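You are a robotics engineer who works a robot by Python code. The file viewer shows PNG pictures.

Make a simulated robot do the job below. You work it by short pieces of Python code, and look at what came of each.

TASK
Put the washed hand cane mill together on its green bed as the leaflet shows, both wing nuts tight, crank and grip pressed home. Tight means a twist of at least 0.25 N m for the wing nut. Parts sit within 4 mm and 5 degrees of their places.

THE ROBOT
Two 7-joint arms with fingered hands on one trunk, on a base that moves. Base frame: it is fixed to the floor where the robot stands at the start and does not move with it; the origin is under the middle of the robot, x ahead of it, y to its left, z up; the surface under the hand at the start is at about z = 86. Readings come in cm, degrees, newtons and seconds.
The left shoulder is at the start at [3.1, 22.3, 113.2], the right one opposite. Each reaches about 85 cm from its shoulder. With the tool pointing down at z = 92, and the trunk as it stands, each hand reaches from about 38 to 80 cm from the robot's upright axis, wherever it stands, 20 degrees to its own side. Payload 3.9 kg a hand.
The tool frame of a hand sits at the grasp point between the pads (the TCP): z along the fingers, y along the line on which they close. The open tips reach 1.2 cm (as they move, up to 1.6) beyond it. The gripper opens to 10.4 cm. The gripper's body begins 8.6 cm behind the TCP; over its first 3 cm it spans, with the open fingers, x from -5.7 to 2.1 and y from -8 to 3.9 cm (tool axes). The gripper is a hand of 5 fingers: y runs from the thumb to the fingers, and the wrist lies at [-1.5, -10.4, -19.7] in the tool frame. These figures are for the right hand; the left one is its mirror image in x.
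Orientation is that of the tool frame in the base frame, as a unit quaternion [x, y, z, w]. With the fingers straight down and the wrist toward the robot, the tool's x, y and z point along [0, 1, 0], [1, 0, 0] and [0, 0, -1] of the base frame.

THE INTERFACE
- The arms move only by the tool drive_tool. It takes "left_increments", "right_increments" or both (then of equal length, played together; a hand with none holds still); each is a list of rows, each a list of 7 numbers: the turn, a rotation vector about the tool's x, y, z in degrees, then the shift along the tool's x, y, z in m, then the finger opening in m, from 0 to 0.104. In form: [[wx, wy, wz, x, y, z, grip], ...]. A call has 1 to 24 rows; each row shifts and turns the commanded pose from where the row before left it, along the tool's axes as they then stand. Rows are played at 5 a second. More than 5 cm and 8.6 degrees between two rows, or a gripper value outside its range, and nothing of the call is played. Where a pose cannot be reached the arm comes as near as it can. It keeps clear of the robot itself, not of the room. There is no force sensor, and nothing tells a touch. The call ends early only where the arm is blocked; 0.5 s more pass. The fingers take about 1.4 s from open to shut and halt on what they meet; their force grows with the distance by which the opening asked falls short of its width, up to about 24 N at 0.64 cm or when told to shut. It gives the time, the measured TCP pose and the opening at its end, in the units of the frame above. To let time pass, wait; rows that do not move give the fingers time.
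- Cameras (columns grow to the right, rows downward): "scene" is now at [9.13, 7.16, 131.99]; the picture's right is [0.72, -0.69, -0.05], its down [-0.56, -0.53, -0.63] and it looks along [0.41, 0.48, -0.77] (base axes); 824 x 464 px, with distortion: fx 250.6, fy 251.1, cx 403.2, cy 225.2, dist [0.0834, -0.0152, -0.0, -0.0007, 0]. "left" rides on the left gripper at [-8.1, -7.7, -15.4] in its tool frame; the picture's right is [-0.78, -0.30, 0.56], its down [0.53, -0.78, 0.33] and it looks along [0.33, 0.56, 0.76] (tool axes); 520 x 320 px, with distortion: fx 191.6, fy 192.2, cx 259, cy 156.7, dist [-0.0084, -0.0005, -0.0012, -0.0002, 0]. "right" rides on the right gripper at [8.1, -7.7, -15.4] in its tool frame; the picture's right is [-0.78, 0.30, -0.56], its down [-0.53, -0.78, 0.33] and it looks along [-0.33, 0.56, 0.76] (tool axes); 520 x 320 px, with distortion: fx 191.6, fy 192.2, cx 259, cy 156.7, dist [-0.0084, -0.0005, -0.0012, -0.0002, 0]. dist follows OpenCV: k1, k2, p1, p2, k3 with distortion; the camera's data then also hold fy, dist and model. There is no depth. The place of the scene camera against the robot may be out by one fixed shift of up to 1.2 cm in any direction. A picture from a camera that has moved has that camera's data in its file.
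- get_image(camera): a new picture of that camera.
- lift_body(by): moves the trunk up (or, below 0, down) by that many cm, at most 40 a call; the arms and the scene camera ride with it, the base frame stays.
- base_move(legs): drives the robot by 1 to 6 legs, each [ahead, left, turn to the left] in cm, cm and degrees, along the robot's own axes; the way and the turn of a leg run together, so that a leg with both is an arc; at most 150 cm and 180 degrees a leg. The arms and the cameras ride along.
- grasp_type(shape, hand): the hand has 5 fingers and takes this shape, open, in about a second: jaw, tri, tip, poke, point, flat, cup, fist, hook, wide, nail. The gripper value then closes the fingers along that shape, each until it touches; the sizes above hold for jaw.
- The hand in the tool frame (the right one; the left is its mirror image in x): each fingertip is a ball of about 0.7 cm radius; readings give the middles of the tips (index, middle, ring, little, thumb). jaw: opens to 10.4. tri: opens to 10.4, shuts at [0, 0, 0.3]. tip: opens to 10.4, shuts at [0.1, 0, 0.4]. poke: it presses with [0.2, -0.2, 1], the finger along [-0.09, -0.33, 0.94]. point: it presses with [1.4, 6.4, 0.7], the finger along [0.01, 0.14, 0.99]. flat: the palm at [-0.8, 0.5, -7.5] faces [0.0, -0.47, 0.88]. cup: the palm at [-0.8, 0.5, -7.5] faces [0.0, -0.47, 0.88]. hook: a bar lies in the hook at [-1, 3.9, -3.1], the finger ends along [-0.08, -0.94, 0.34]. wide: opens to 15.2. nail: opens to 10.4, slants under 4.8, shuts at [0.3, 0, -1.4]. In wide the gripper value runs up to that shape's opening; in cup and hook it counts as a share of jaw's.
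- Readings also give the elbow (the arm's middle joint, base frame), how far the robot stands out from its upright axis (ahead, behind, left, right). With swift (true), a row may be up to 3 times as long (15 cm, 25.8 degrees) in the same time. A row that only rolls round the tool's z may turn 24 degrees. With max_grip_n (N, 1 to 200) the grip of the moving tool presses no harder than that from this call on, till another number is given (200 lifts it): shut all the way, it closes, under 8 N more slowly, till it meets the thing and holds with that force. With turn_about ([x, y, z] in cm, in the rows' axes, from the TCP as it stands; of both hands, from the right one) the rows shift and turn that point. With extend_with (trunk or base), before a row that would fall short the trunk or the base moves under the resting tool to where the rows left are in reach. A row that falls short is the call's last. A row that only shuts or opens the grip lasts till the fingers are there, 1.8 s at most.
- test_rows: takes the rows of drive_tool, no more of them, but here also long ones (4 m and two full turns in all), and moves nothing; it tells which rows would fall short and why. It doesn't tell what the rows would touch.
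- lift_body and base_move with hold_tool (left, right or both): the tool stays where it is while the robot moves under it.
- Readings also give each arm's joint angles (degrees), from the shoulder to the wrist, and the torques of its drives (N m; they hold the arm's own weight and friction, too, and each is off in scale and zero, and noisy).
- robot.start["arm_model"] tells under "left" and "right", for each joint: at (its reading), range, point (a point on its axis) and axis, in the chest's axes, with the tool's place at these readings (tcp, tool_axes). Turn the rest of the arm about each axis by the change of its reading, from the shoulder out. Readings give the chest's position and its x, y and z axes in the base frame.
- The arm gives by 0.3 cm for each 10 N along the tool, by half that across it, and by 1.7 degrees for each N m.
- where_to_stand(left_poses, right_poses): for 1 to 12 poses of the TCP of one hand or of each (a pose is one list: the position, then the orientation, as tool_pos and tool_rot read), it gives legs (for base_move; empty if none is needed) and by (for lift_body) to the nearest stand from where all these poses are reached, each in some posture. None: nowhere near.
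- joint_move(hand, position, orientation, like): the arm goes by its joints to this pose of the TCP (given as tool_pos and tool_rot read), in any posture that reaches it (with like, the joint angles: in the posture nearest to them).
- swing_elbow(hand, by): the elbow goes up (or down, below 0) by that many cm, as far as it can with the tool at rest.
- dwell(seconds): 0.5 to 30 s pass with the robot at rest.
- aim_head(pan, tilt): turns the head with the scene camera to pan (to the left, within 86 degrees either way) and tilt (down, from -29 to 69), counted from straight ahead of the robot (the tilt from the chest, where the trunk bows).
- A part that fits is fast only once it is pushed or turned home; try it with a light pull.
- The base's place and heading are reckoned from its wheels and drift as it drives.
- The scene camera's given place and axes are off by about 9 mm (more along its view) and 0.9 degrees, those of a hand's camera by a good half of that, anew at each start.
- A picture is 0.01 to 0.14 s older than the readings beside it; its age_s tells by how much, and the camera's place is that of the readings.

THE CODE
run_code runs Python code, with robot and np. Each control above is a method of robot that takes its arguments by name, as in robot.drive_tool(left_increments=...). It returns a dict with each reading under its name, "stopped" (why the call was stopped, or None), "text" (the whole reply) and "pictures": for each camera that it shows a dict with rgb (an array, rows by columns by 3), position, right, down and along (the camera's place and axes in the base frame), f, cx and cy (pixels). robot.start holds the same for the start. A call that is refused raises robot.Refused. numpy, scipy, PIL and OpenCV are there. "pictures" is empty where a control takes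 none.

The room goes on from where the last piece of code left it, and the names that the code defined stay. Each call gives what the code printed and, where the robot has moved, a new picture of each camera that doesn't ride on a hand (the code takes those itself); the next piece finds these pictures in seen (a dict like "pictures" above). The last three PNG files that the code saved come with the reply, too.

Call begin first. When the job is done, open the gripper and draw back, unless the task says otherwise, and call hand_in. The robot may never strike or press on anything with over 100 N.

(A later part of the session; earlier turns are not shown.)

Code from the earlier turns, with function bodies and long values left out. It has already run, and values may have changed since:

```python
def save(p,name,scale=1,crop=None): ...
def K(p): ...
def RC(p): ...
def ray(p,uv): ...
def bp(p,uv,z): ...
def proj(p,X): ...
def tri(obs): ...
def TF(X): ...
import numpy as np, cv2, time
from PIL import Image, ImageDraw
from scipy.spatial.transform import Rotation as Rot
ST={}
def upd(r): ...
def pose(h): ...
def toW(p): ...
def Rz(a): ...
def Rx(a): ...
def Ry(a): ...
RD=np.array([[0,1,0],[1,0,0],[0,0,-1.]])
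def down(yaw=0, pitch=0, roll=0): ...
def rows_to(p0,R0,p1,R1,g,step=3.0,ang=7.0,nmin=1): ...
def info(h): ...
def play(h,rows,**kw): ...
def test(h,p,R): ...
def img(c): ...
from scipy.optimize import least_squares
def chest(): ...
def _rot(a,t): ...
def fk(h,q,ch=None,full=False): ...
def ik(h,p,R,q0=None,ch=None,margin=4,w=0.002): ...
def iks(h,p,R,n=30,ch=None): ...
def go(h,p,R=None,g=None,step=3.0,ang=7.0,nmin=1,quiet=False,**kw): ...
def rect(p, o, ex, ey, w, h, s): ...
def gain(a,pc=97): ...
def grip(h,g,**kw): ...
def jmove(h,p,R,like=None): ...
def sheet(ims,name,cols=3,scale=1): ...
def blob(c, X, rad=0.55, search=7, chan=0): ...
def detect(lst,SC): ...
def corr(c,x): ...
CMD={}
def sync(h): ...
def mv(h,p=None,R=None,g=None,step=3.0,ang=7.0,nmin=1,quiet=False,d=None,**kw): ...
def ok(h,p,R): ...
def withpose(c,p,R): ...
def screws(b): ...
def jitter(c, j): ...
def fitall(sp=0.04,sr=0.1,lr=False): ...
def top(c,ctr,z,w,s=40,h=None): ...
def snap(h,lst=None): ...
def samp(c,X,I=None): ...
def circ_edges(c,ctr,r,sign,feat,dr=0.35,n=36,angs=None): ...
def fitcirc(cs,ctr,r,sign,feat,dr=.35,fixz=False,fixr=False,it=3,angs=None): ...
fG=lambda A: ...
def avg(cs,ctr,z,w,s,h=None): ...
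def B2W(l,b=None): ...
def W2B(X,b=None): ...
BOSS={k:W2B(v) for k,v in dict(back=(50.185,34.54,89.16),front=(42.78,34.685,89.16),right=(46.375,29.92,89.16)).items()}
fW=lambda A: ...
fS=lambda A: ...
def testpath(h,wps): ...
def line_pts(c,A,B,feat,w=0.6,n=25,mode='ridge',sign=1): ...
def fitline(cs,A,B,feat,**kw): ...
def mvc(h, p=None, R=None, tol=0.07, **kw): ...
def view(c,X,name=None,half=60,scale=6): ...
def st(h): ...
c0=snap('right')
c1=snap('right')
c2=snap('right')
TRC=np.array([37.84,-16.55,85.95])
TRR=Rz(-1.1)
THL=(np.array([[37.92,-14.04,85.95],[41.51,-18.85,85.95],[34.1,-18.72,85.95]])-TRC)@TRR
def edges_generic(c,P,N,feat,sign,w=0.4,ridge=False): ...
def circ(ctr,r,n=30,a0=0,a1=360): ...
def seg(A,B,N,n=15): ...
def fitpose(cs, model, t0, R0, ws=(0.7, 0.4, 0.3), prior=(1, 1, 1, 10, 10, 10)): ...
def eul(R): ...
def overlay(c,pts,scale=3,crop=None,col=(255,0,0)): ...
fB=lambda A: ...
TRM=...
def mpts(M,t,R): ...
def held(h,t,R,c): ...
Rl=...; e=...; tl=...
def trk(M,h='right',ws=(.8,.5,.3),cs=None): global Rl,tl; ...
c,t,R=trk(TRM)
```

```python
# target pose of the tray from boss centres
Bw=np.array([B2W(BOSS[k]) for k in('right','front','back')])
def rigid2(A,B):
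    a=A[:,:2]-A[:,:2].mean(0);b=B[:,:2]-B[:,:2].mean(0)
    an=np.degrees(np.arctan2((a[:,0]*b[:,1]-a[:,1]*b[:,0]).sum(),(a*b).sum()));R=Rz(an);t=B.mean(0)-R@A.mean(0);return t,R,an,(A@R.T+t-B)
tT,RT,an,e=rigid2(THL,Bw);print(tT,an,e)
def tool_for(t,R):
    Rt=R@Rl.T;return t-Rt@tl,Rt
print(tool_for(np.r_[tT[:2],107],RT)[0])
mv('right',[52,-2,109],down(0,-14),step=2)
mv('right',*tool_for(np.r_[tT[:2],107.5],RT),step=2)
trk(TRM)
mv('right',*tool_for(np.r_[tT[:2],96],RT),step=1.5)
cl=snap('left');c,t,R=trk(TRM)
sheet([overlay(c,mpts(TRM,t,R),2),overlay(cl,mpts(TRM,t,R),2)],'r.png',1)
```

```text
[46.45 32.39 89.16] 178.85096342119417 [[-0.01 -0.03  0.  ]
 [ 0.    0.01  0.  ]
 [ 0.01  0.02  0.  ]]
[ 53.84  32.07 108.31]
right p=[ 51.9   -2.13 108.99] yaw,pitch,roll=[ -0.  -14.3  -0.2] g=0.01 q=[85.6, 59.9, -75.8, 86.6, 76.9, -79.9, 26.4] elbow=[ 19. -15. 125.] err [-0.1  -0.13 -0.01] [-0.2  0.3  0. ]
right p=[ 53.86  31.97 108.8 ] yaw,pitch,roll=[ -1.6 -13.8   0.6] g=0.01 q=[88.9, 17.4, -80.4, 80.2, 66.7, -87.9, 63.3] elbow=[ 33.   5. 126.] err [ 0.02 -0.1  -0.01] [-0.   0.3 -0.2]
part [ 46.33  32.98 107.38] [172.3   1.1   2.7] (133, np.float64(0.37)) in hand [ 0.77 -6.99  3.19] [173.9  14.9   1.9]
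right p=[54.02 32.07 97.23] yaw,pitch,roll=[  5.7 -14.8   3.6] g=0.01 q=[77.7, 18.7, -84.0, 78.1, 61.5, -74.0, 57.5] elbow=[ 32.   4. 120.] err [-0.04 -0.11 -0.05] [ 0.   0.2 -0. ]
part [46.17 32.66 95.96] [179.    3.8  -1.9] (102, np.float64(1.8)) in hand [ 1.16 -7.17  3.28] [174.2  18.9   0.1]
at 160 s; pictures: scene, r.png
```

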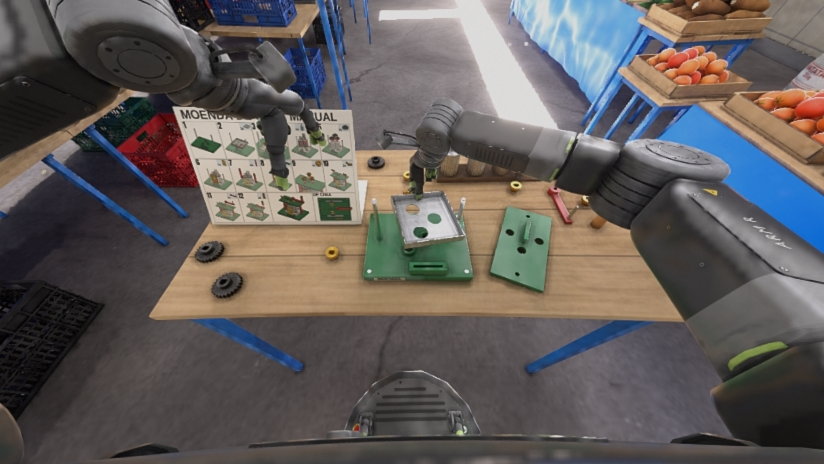

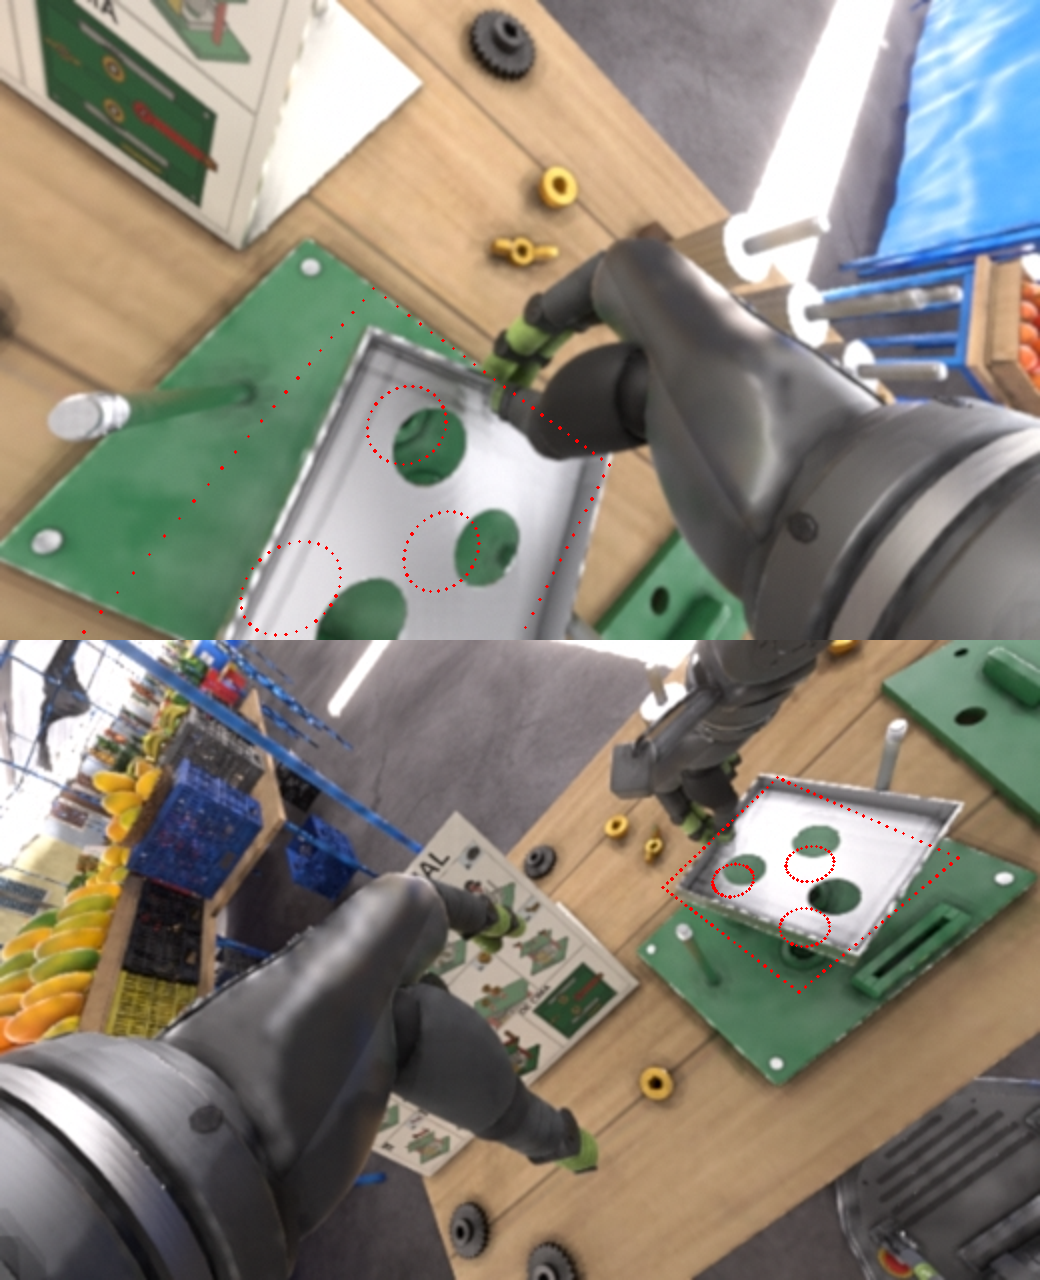

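```python
H3=np.array([tri([(c,a),(cl,b)])[0] for a,b in [((243.5,274),(407.5,100.5)),((181,309),(417,129)),((215,224),(371,115))]]);print(H3)
def rigid3(A,B):
    R=Rot.align_vectors(B-B.mean(0),A-A.mean(0))[0].as_matrix();return B.mean(0)-R@A.mean(0),R
t,R=rigid3(THL,H3)
t,R,e=fitpose([c,cl],TRM,t,R);print(t,eul(R),e);tl,Rl=held('right',t,R,c);print(tl,eul(RD@Rl))
sheet([overlay(c,mpts(TRM,t,R),2),overlay(cl,mpts(TRM,t,R),2)],'r.png',1);st('right')
```

```text
[[47.08 28.24 95.98]
 [42.51 31.73 95.76]
 [49.58 33.65 96.81]]
[46.65 30.45 95.99] [-167.1    0.2   -7.4] (282, np.float64(0.37))
[-1.08 -6.93  3.04] [-171.6   14.3   -1.9]
right p=[54.02 32.07 97.23] yaw,pitch,roll=[  5.7 -14.8   3.6] g=0.01 q=[77.7, 18.7, -84.0, 78.1, 61.5, -74.0, 57.5] elbow=[ 32.   4. 120.] tips [[0.78, 0.29, 0.29], [-0.55, 0.58, 0.45], [-2.48, -0.38, -6.51], [-3.63, -0.58, -6.91], [-0.21, -0.69, 0.19]] tq [14.47, 0.42, 5.88, 1.47, -0.52, 0.2, 0.01]
at 160 s; pictures: r.png
```

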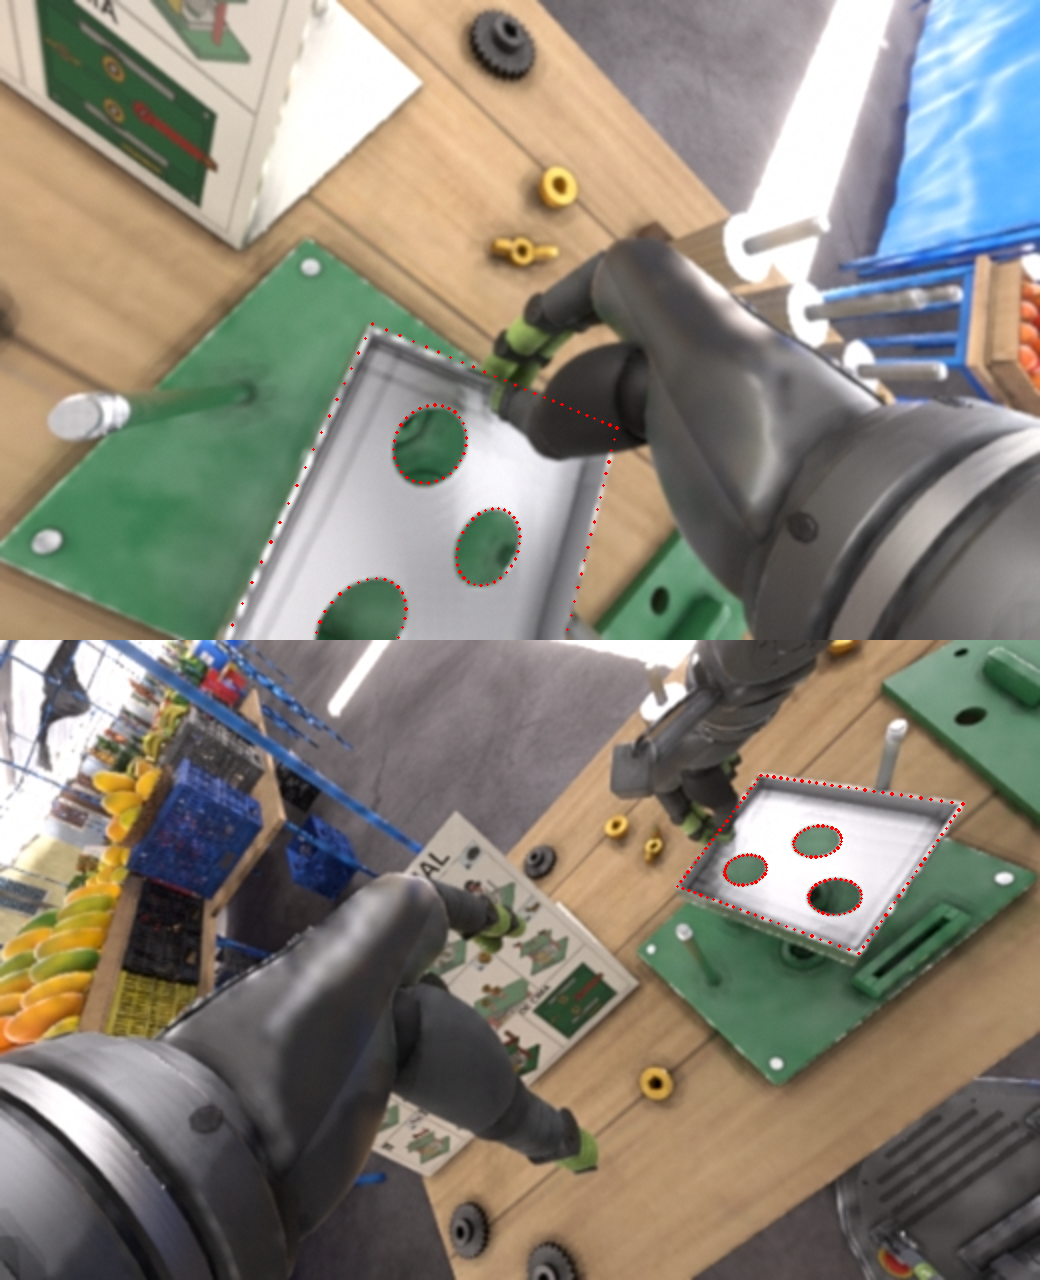

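```python
def trk2(M,ws=(.8,.5,.3),search=(-10,-5,0,5,10),show=True):
    global tl,Rl,c,cl
    c=snap('right');cl=snap('left');best=None
    for a in search:
        Q=Rot.from_euler('z',a,degrees=True).as_matrix()
        t,R,e=fitpose([c,cl],M,c['tp']+c['tR']@Q@tl,c['tR']@Q@Rl,ws=ws)
        if best is None or e[1]<best[2][1]:best=(t,R,e)
    t,R,e=best;tl,Rl=held('right',t,R,c)
    print('part',t,eul(R),e,'in hand',tl,eul(RD@Rl))
    if show: sheet([overlay(c,mpts(M,t,R),2),overlay(cl,mpts(M,t,R),2)],'r.png',1)
    return t,R
mv('right',*tool_for(np.r_[tT[:2],92.5],RT@Ry(3)@Rx(-4)),step=.6,ang=1.5)
t,R=trk2(TRM)
print(THL@R.T+t-Bw)
```

```text
right p=[53.81 32.28 94.1 ] yaw,pitch,roll=[ -9.  -11.6   0.5] g=0.01 q=[75.1, 15.9, -86.9, 78.7, 51.6, -78.5, 75.7] elbow=[ 32.   6. 118.] err [-0.11  0.03 -0.01] [0.  0.1 0.2]
part [46.37 32.76 92.69] [175.2   2.7  -1.3] (278, np.float64(0.29)) in hand [-0.71 -6.99  2.88] [-175.6   14.2    0.1]
[[-0.25  0.34  3.47]
 [ 0.07  0.6   3.4 ]
 [ 0.05  0.14  3.75]]
at 162 s; pictures: scene, r.png
```

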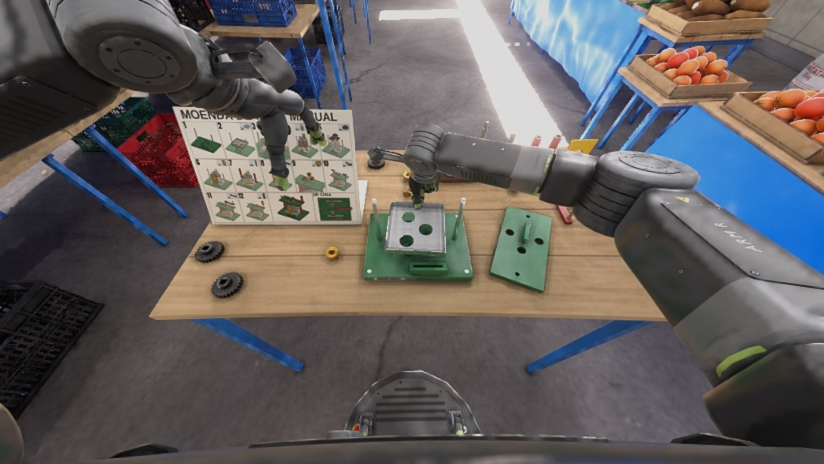

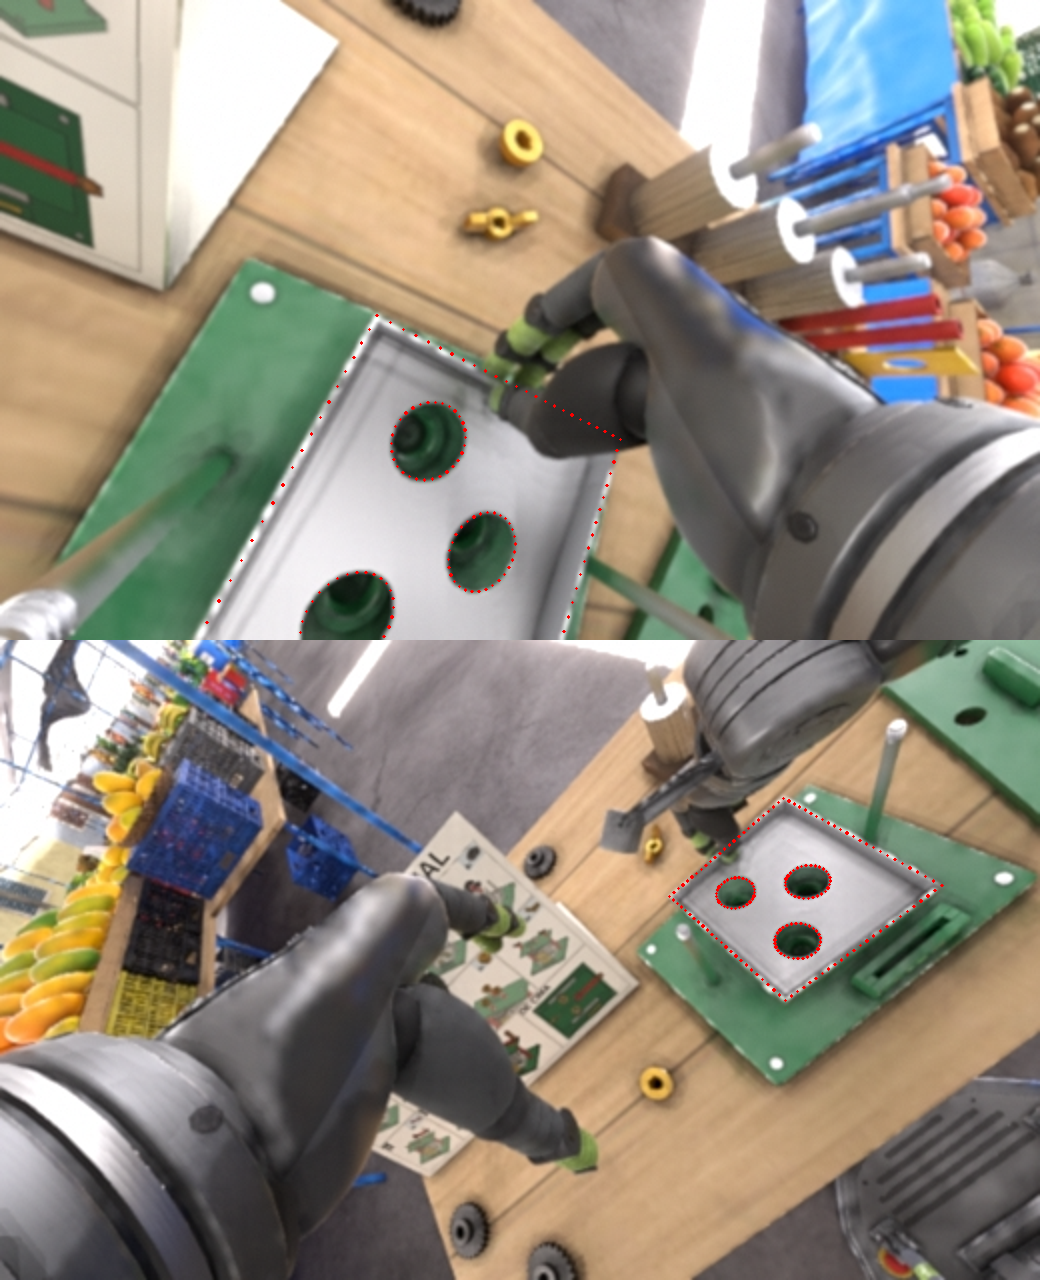

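```python
def servo_tray(z,gain=1.0):
    # turn about the vertical and shift so that the holes come over the bosses
    Hn=THL@R.T+t
    t2,R2,an,_=rigid2(Hn,Bw);an*=gain
    p0,R0=CMD['right'];m=Hn.mean(0);mB=Bw.mean(0)
    pn=Rz(an)@(p0-m)+np.r_[mB[:2],z]
    mv('right',pn,Rz(an)@R0,step=.4,ang=1,nmin=2)
for z in (91,90.1,89.8):
    servo_tray(z); t,R=trk2(TRM,search=(-3,0,3)); print((THL@R.T+t-Bw).round(2).tolist())
```

```text
right p=[53.92 32.33 92.4 ] yaw,pitch,roll=[ -5.8 -11.7   0.3] g=0.01 q=[73.7, 15.8, -87.4, 77.4, 50.9, -75.5, 72.3] elbow=[ 31.   6. 117.] err [-0.11 -0.04 -0.01] [-0.1  0.2 -0.2]
part [46.6  32.83 90.72] [174.2   4.3   1.9] (292, np.float64(0.27)) in hand [-0.26 -6.83  3.13] [-179.9   15.9    2.2]
[[-0.06, 0.41, 1.64], [0.37, 0.73, 1.21], [0.32, 0.14, 1.76]]
right p=[53.81 32.43 91.76] yaw,pitch,roll=[ -1.1 -11.9   0.4] g=0.01 q=[73.7, 16.3, -88.8, 77.4, 52.1, -72.4, 68.2] elbow=[ 31.   5. 118.] err [-0.08 -0.11 -0.05] [-0.1  0.4 -0.1]
part [46.26 32.51 90.25] [178.5   3.4   1.1] (291, np.float64(0.3)) in hand [-0.08 -7.08  3.04] [179.6  15.3   1.3]
[[-0.22, 0.08, 1.13], [-0.17, 0.15, 0.82], [-0.18, 0.11, 1.26]]
right p=[53.87 32.38 91.29] yaw,pitch,roll=[ -0.4 -11.9   0.4] g=0.01 q=[73.3, 16.1, -88.9, 76.5, 51.8, -71.5, 67.4] elbow=[ 31.   5. 117.] err [-0.2  -0.1  -0.09] [-0.1  0.4  0.1]
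part [46.51 32.4  89.75] [179.    3.6   2.1] (294, np.float64(0.22)) in hand [-0.06 -6.89  3.03] [179.5  15.5   2.4]
[[0.05, -0.03, 0.68], [0.07, 0.01, 0.27], [0.06, 0.03, 0.74]]
at 165 s; pictures: scene, r.png
```

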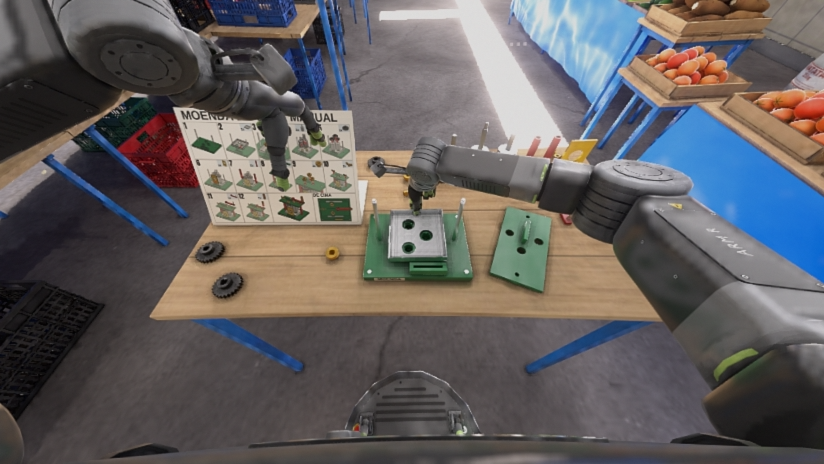

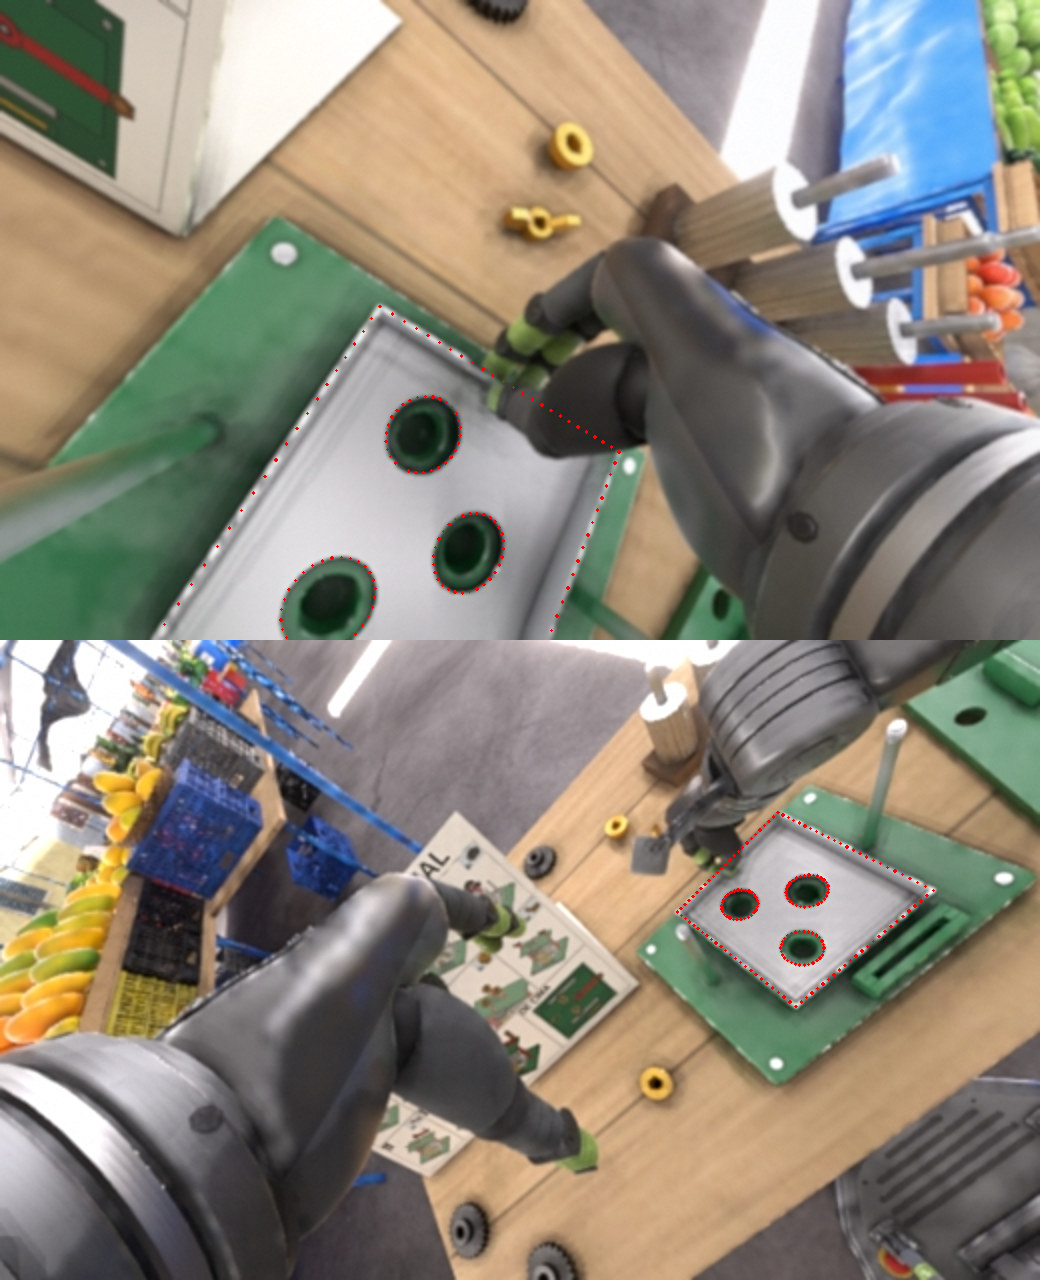

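```python
mv('right',d=[-0.03,0,-0.9],step=.25); t,R=trk2(TRM,search=(-3,0,3)); print((THL@R.T+t-Bw).round(2).tolist()); st('right')
```

```text
right p=[53.91 32.38 90.5 ] yaw,pitch,roll=[ -0.6 -11.7   0.4] g=0.01 q=[72.5, 15.9, -89.1, 75.8, 51.2, -70.7, 67.4] elbow=[ 31.   5. 117.] err [-0.13 -0.11  0.02] [-0.1  0.2 -0.1]
part [46.57 32.27 88.81] [179.2   3.7   2.4] (295, np.float64(0.4)) in hand [-0.21 -6.85  3.15] [179.9  15.5   2.8]
[[0.12, -0.16, -0.25], [0.12, -0.13, -0.69], [0.11, -0.08, -0.21]]
right p=[53.91 32.38 90.5 ] yaw,pitch,roll=[ -0.6 -11.7   0.4] g=0.01 q=[72.5, 15.9, -89.1, 75.8, 51.2, -70.7, 67.4] elbow=[ 31.   5. 117.] tips [[0.9, 0.42, 0.46], [-1.11, 0.49, 0.44], [-2.48, -0.38, -6.51], [-3.63, -0.58, -6.91], [-0.08, -0.76, 0.15]] tq [13.82, -0.79, 5.43, 1.46, -0.61, 0.23, -0.01]
at 166 s; pictures: scene, r.png
```

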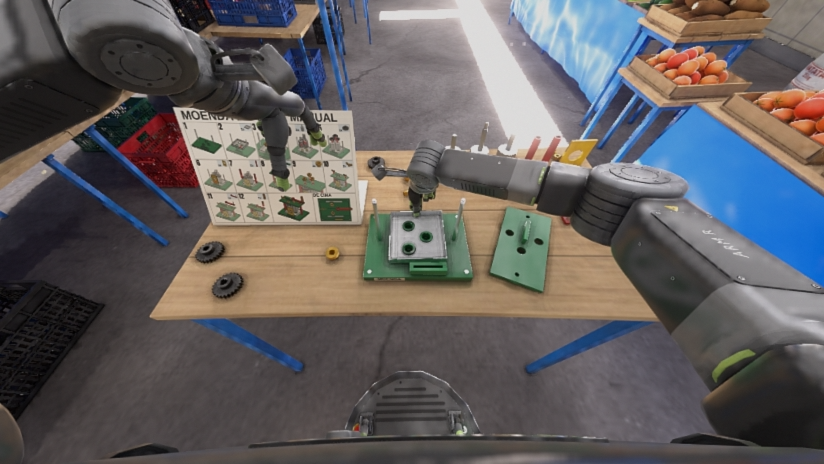

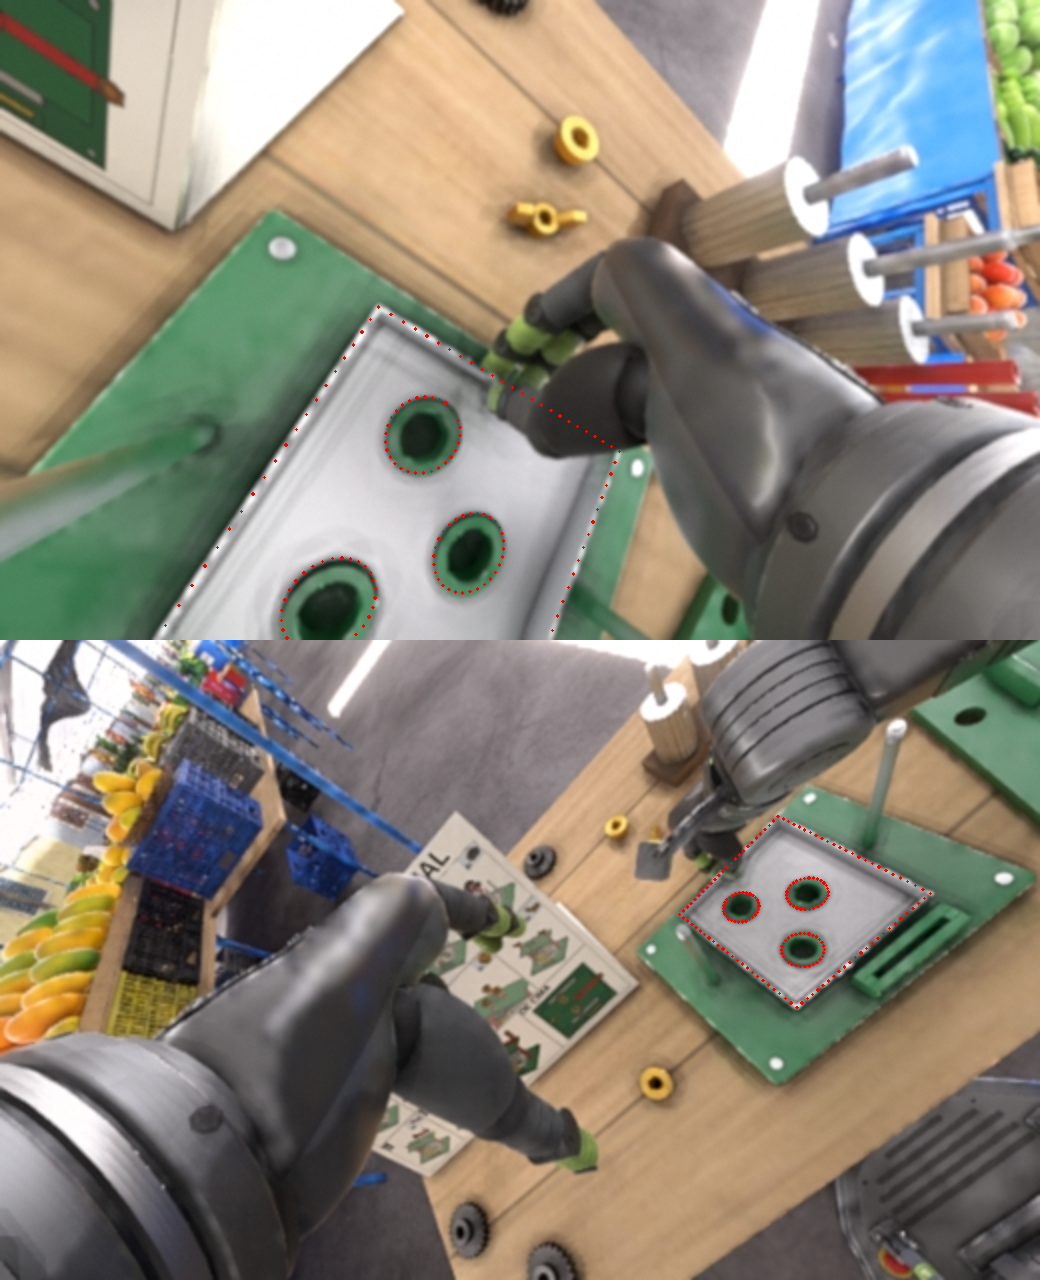

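```python
mv('right',d=[-0.03,0.03,-1.0],step=.25); st('right')
grip('right',1.6); st('right')
mv('right',d=[0,0,6],step=1.0)
mv('right',[53,31,104],down(10,-5))
c=snap('right');cl=snap('left')
t,R,e=fitpose([c,cl],TRM,np.r_[tT[:2],88],RT);print(t,eul(R),e)
sheet([overlay(c,mpts(TRM,t,R),2),overlay(cl,mpts(TRM,t,R),2)],'r.png',1)
```

```text
right p=[53.77 32.37 89.56] yaw,pitch,roll=[ -0.5 -11.8   0.5] g=0.01 q=[71.5, 15.6, -89.4, 75.1, 50.4, -69.7, 67.5] elbow=[ 31.   5. 116.] err [-0.24 -0.15  0.08] [-0.   0.3  0. ]
right p=[53.77 32.37 89.56] yaw,pitch,roll=[ -0.5 -11.8   0.5] g=0.01 q=[71.5, 15.6, -89.4, 75.1, 50.4, -69.7, 67.5] elbow=[ 31.   5. 116.] tips [[0.79, 0.43, 0.46], [-1.12, 0.41, 0.4], [-2.48, -0.38, -6.51], [-3.63, -0.58, -6.91], [-0.08, -0.76, 0.15]] tq [13.92, -0.99, 5.41, 1.84, -0.5, 0.14, -0.06]
right p=[53.78 32.37 89.57] yaw,pitch,roll=[ -0.5 -11.9   0.4] g=1.61 q=[71.5, 15.6, -89.3, 74.9, 50.5, -69.8, 67.4] elbow=[ 31.   5. 116.] tips [[0.92, 1.47, 0.42], [-0.88, 1.44, 0.44], [-2.49, -0.68, -5.71], [-3.66, -0.8, -6.18], [0.02, -1.59, 0.29]] tq [13.62, -0.49, 5.12, 1.54, -0.51, 0.15, -0.03]
right p=[53.86 32.39 95.53] yaw,pitch,roll=[ -0.5 -11.9   0.4] g=1.61 q=[76.7, 17.0, -86.9, 79.4, 54.7, -75.8, 66.9] elbow=[ 32.   5. 119.] err [-0.16 -0.13  0.05] [-0.1  0.4  0. ]
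right p=[ 52.91  30.77 104.04] yaw,pitch,roll=[10.  -5.1  0.2] g=1.61 q=[84.1, 25.0, -84.3, 93.0, 57.3, -76.5, 60.4] elbow=[ 31.   0. 123.] err [-0.09 -0.23  0.04] [0.1 0.1 0. ]
[46.22 32.44 88.23] [179.   -1.   -0.9] (351, np.float64(0.54))
at 172 s; pictures: scene, r.png
```

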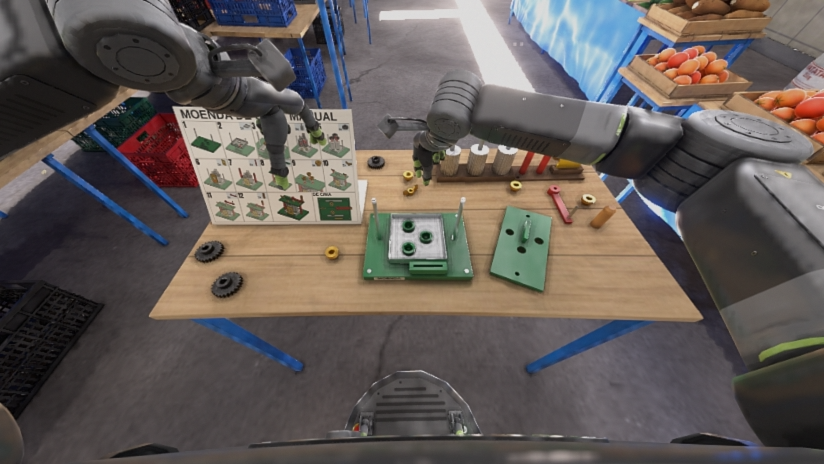

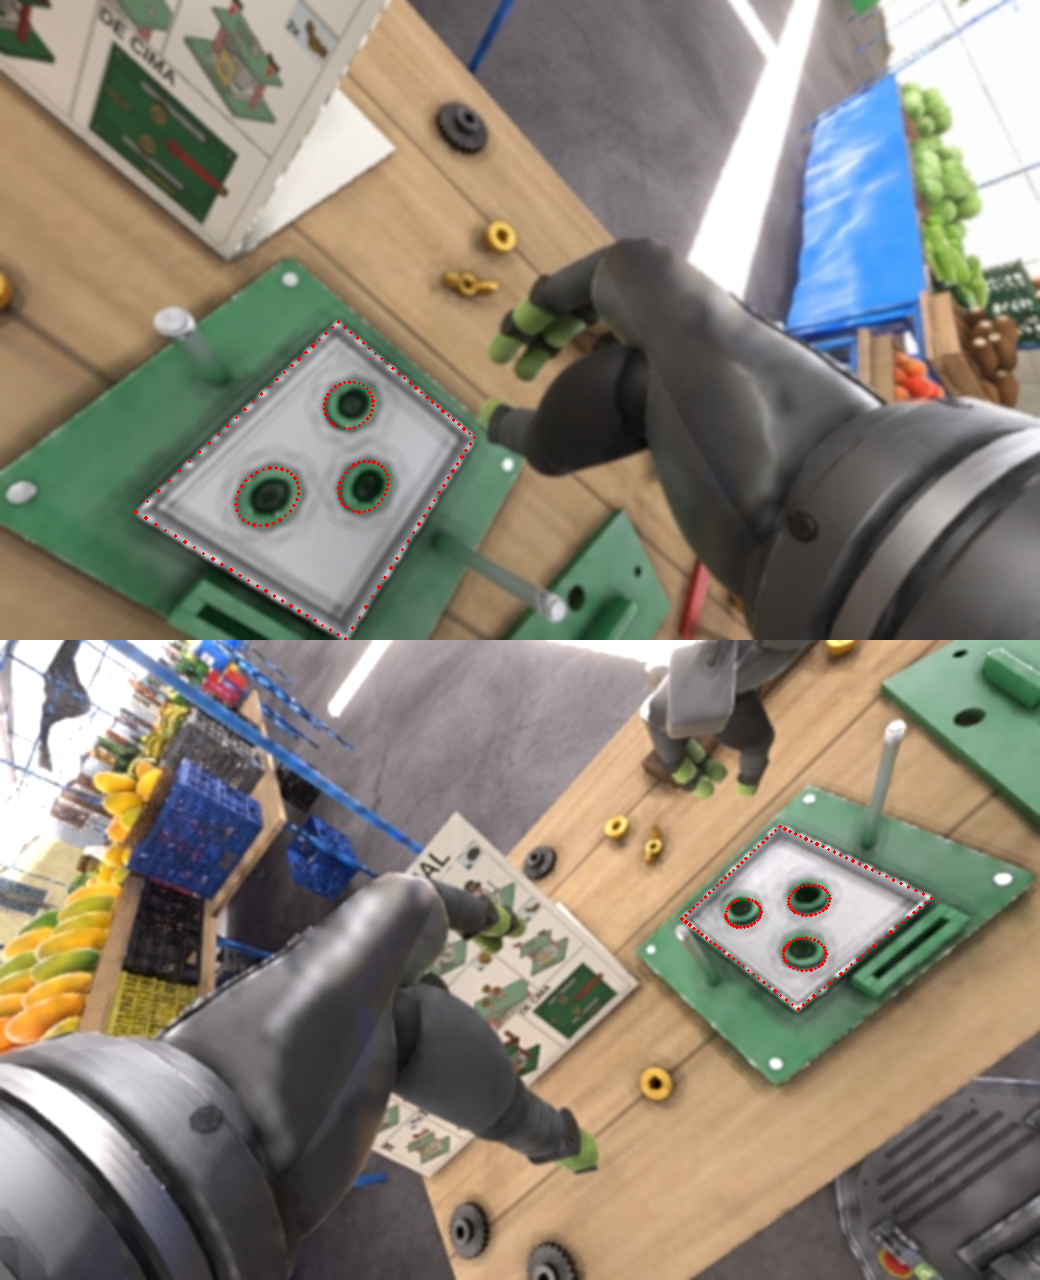

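```python
V2=[]
t,R,e=fitpose([c,cl],TRM[3:],np.r_[tT[:2],88],RT);print(t,eul(R),e)
for p,R in [([60,28,106],down(10,0)),([70,27,112],down(20,0)),([74,38,118],down(55,10)),([76,14,116],down(10,5)),([72,-4,114],down(0,5))]:
    if ok('right',p,R): mv('right',p,R); snap('right',V2)
sheet(V2,'r.png',2,1.5)
```

```text
[46.19 32.38 88.09] [179.1   0.   -0.2] (173, np.float64(0.21))
right p=[ 59.93  27.82 106.12] yaw,pitch,roll=[ 9.9 -0.4  0.2] g=1.61 q=[84.7, 24.8, -82.0, 81.0, 57.0, -69.6, 49.8] elbow=[ 31.   1. 124.] err [-0.07 -0.18  0.12] [ 0.1  0.4 -0.1]
right p=[ 69.94  26.98 112.08] yaw,pitch,roll=[20.  -0.2  0.1] g=1.61 q=[91.7, 9.2, -75.9, 38.5, 73.7, -63.7, 9.8] elbow=[ 33.   9. 127.] err [-0.06 -0.02  0.08] [ 0.   0.2 -0. ]
NOT OK [ 74  38 118] right hand would fall short: row 2, 3, 4, 5 (row 2: the arm is stretched; short by 0.3 cm and 1.0 degrees; no clear posture reaches the last pose from here; it does with the base 20.0 cm ahead and 0.0 to the left; with extend_with the robot looks for a place f
NOT OK [ 76  14 116] right hand would fall short: row 4 (row 4: the arm is stretched; short by 3.4 cm and 3.0 degrees; no clear posture reaches the last pose from here; it does with the base 10.0 cm ahead and 0.0 to the left; it does with the tool turned by [16.0, -26.0, 0.0] degr
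right p=[ 72.05  -4.4  113.93] yaw,pitch,roll=[0.  4.7 0.2] g=1.61 q=[92.0, 30.5, -71.0, 28.8, 75.3, -59.2, -3.0] elbow=[ 30.  -3. 128.] err [ 0.05 -0.4  -0.07] [0.2 0.3 0. ]
at 178 s; pictures: scene, r.png
```

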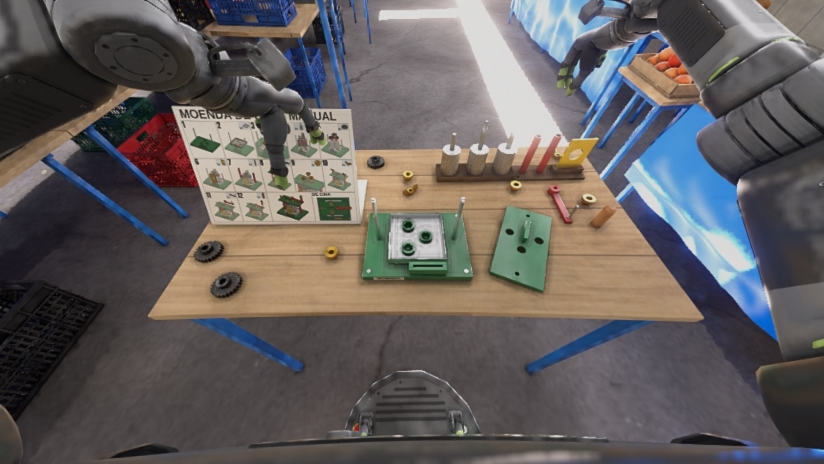

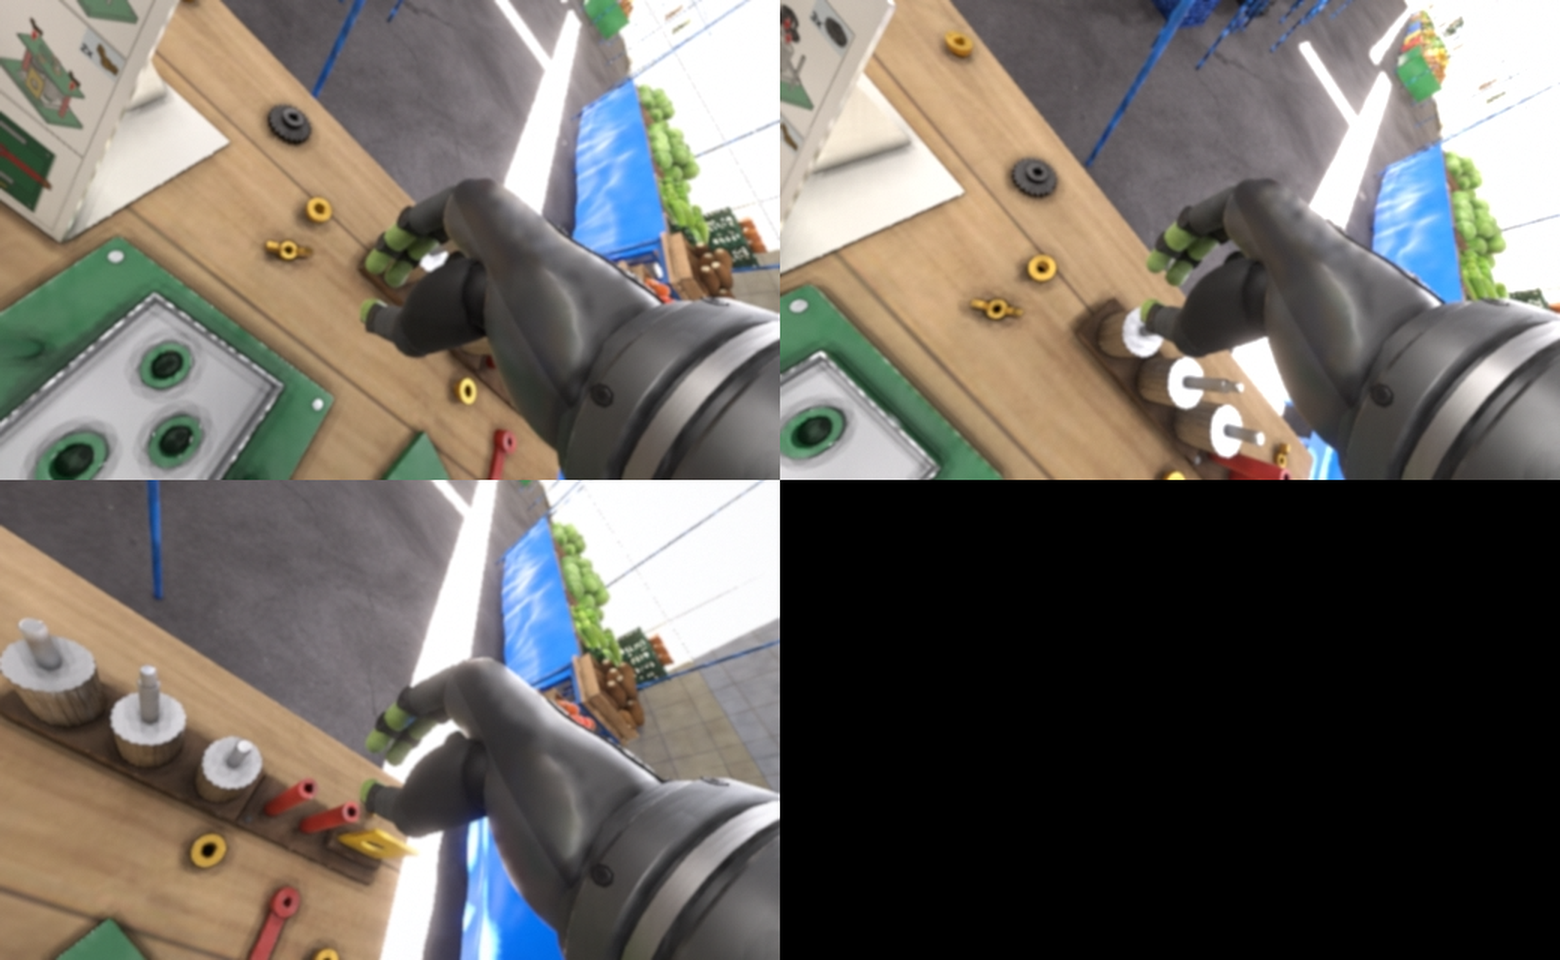

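```python
mv('right',[58,-2,114],down(0,0))
V3=[]
for p,R in [([55,60,128],down(0,0)),([70,70,126],down(0,0)),([72,62,126],down(20,-5)),([70,76,124],down(10,-15))]:
    if ok('left',p,R): mv('left',p,R); snap('left',V3)
sheet(V3,'l.png',2,1.5)
```

```text
right p=[ 58.07  -2.15 113.96] yaw,pitch,roll=[ 0.  -0.2  0. ] g=1.61 q=[86.4, 57.6, -71.9, 83.2, 70.6, -71.2, 25.7] elbow=[ 20. -14. 126.] err [ 0.07 -0.15 -0.04] [0.  0.2 0. ]
left p=[ 54.91  60.16 127.86] yaw,pitch,roll=[ 0.2  0.  -0.4] g=9.81 q=[102.5, 45.1, -70.1, 86.3, 73.1, -90.5, 38.2] elbow=[ 24.  79. 133.] err [-0.09  0.16 -0.14] [-0.4 -0.   0.2]
NOT OK [ 70  70 126] left hand would fall short: row 4 (row 4: the arm is stretched; short by 0.6 cm and 0.0 degrees; no clear posture reaches the last pose from here; it does with the base 10.0 cm ahead and 0.0 to the left; it does with the tool turned by [5.0, -14.0, 0.0] degree
NOT OK [ 72  62 126] left hand would fall short: row 4 (row 4: the arm is stretched; short by 2.6 cm and 3.0 degrees; no clear posture reaches the last pose from here; it does with the base 10.0 cm ahead and 0.0 to the left; it does with the tool turned by [20.0, -23.0, 0.0] degre
NOT OK [ 70  76 124] left hand would fall short: row 4, 5 (row 4: the arm is stretched; short by 2.3 cm and 2.0 degrees; no clear posture reaches the last pose from here; it does with the base 20.0 cm ahead and 0.0 to the left; it does with the tool turned by [15.0, -26.0, 0.0] de
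at 182 s; pictures: scene, l.png
```

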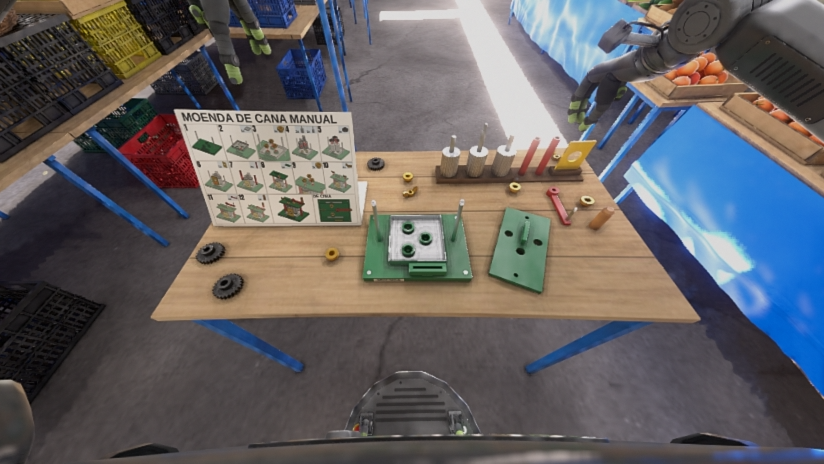

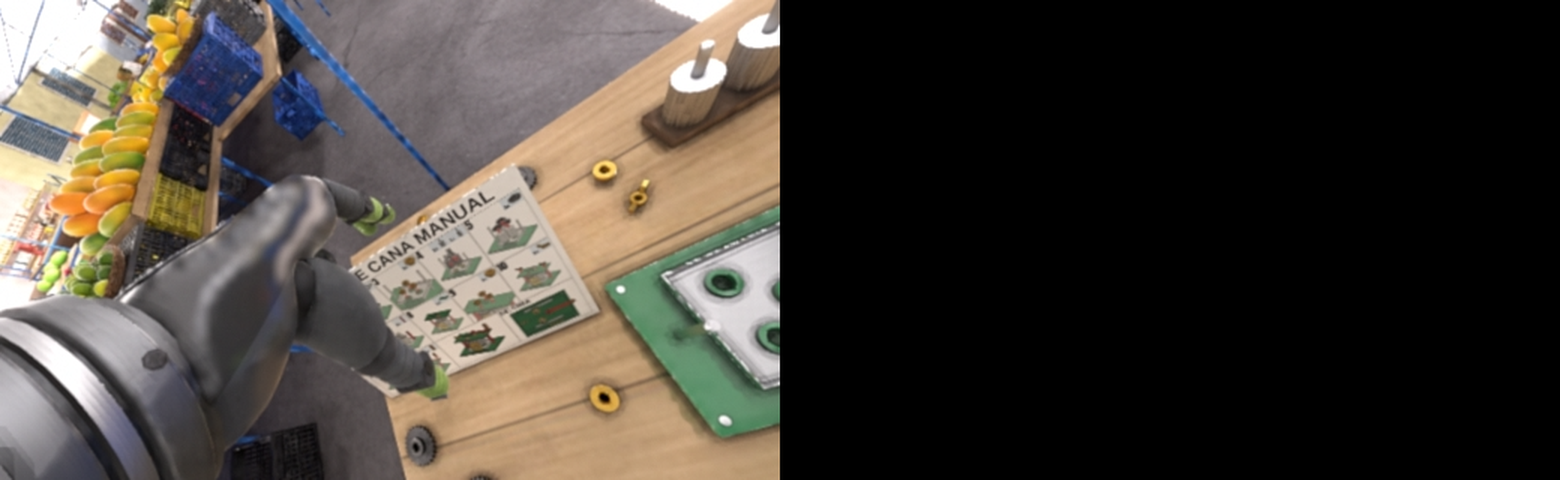

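```python
for p,R in [([67,66,126],down(0,0)),([66,76,124],down(5,-5))]:
    if ok('left',p,R): mv('left',p,R); snap('left',V3)
sheet(V3[1:],'l.png',1,2.5)
```

```text
left p=[ 66.95  66.16 125.58] yaw,pitch,roll=[ 0.3  0.2 -0.3] g=9.81 q=[101.1, 30.8, -69.7, 45.2, 70.0, -78.7, 12.6] elbow=[ 29.  72. 133.] err [-0.05  0.16 -0.42] [-0.3 -0.2  0.3]
left p=[ 65.95  76.18 123.76] yaw,pitch,roll=[ 4.9 -5.2 -0.3] g=9.81 q=[102.8, 29.5, -68.0, 24.4, 69.8, -79.7, -2.2] elbow=[ 29.  71. 134.] err [-0.05  0.18 -0.24] [-0.3  0.2 -0.1]
at 185 s; pictures: scene, l.png
```

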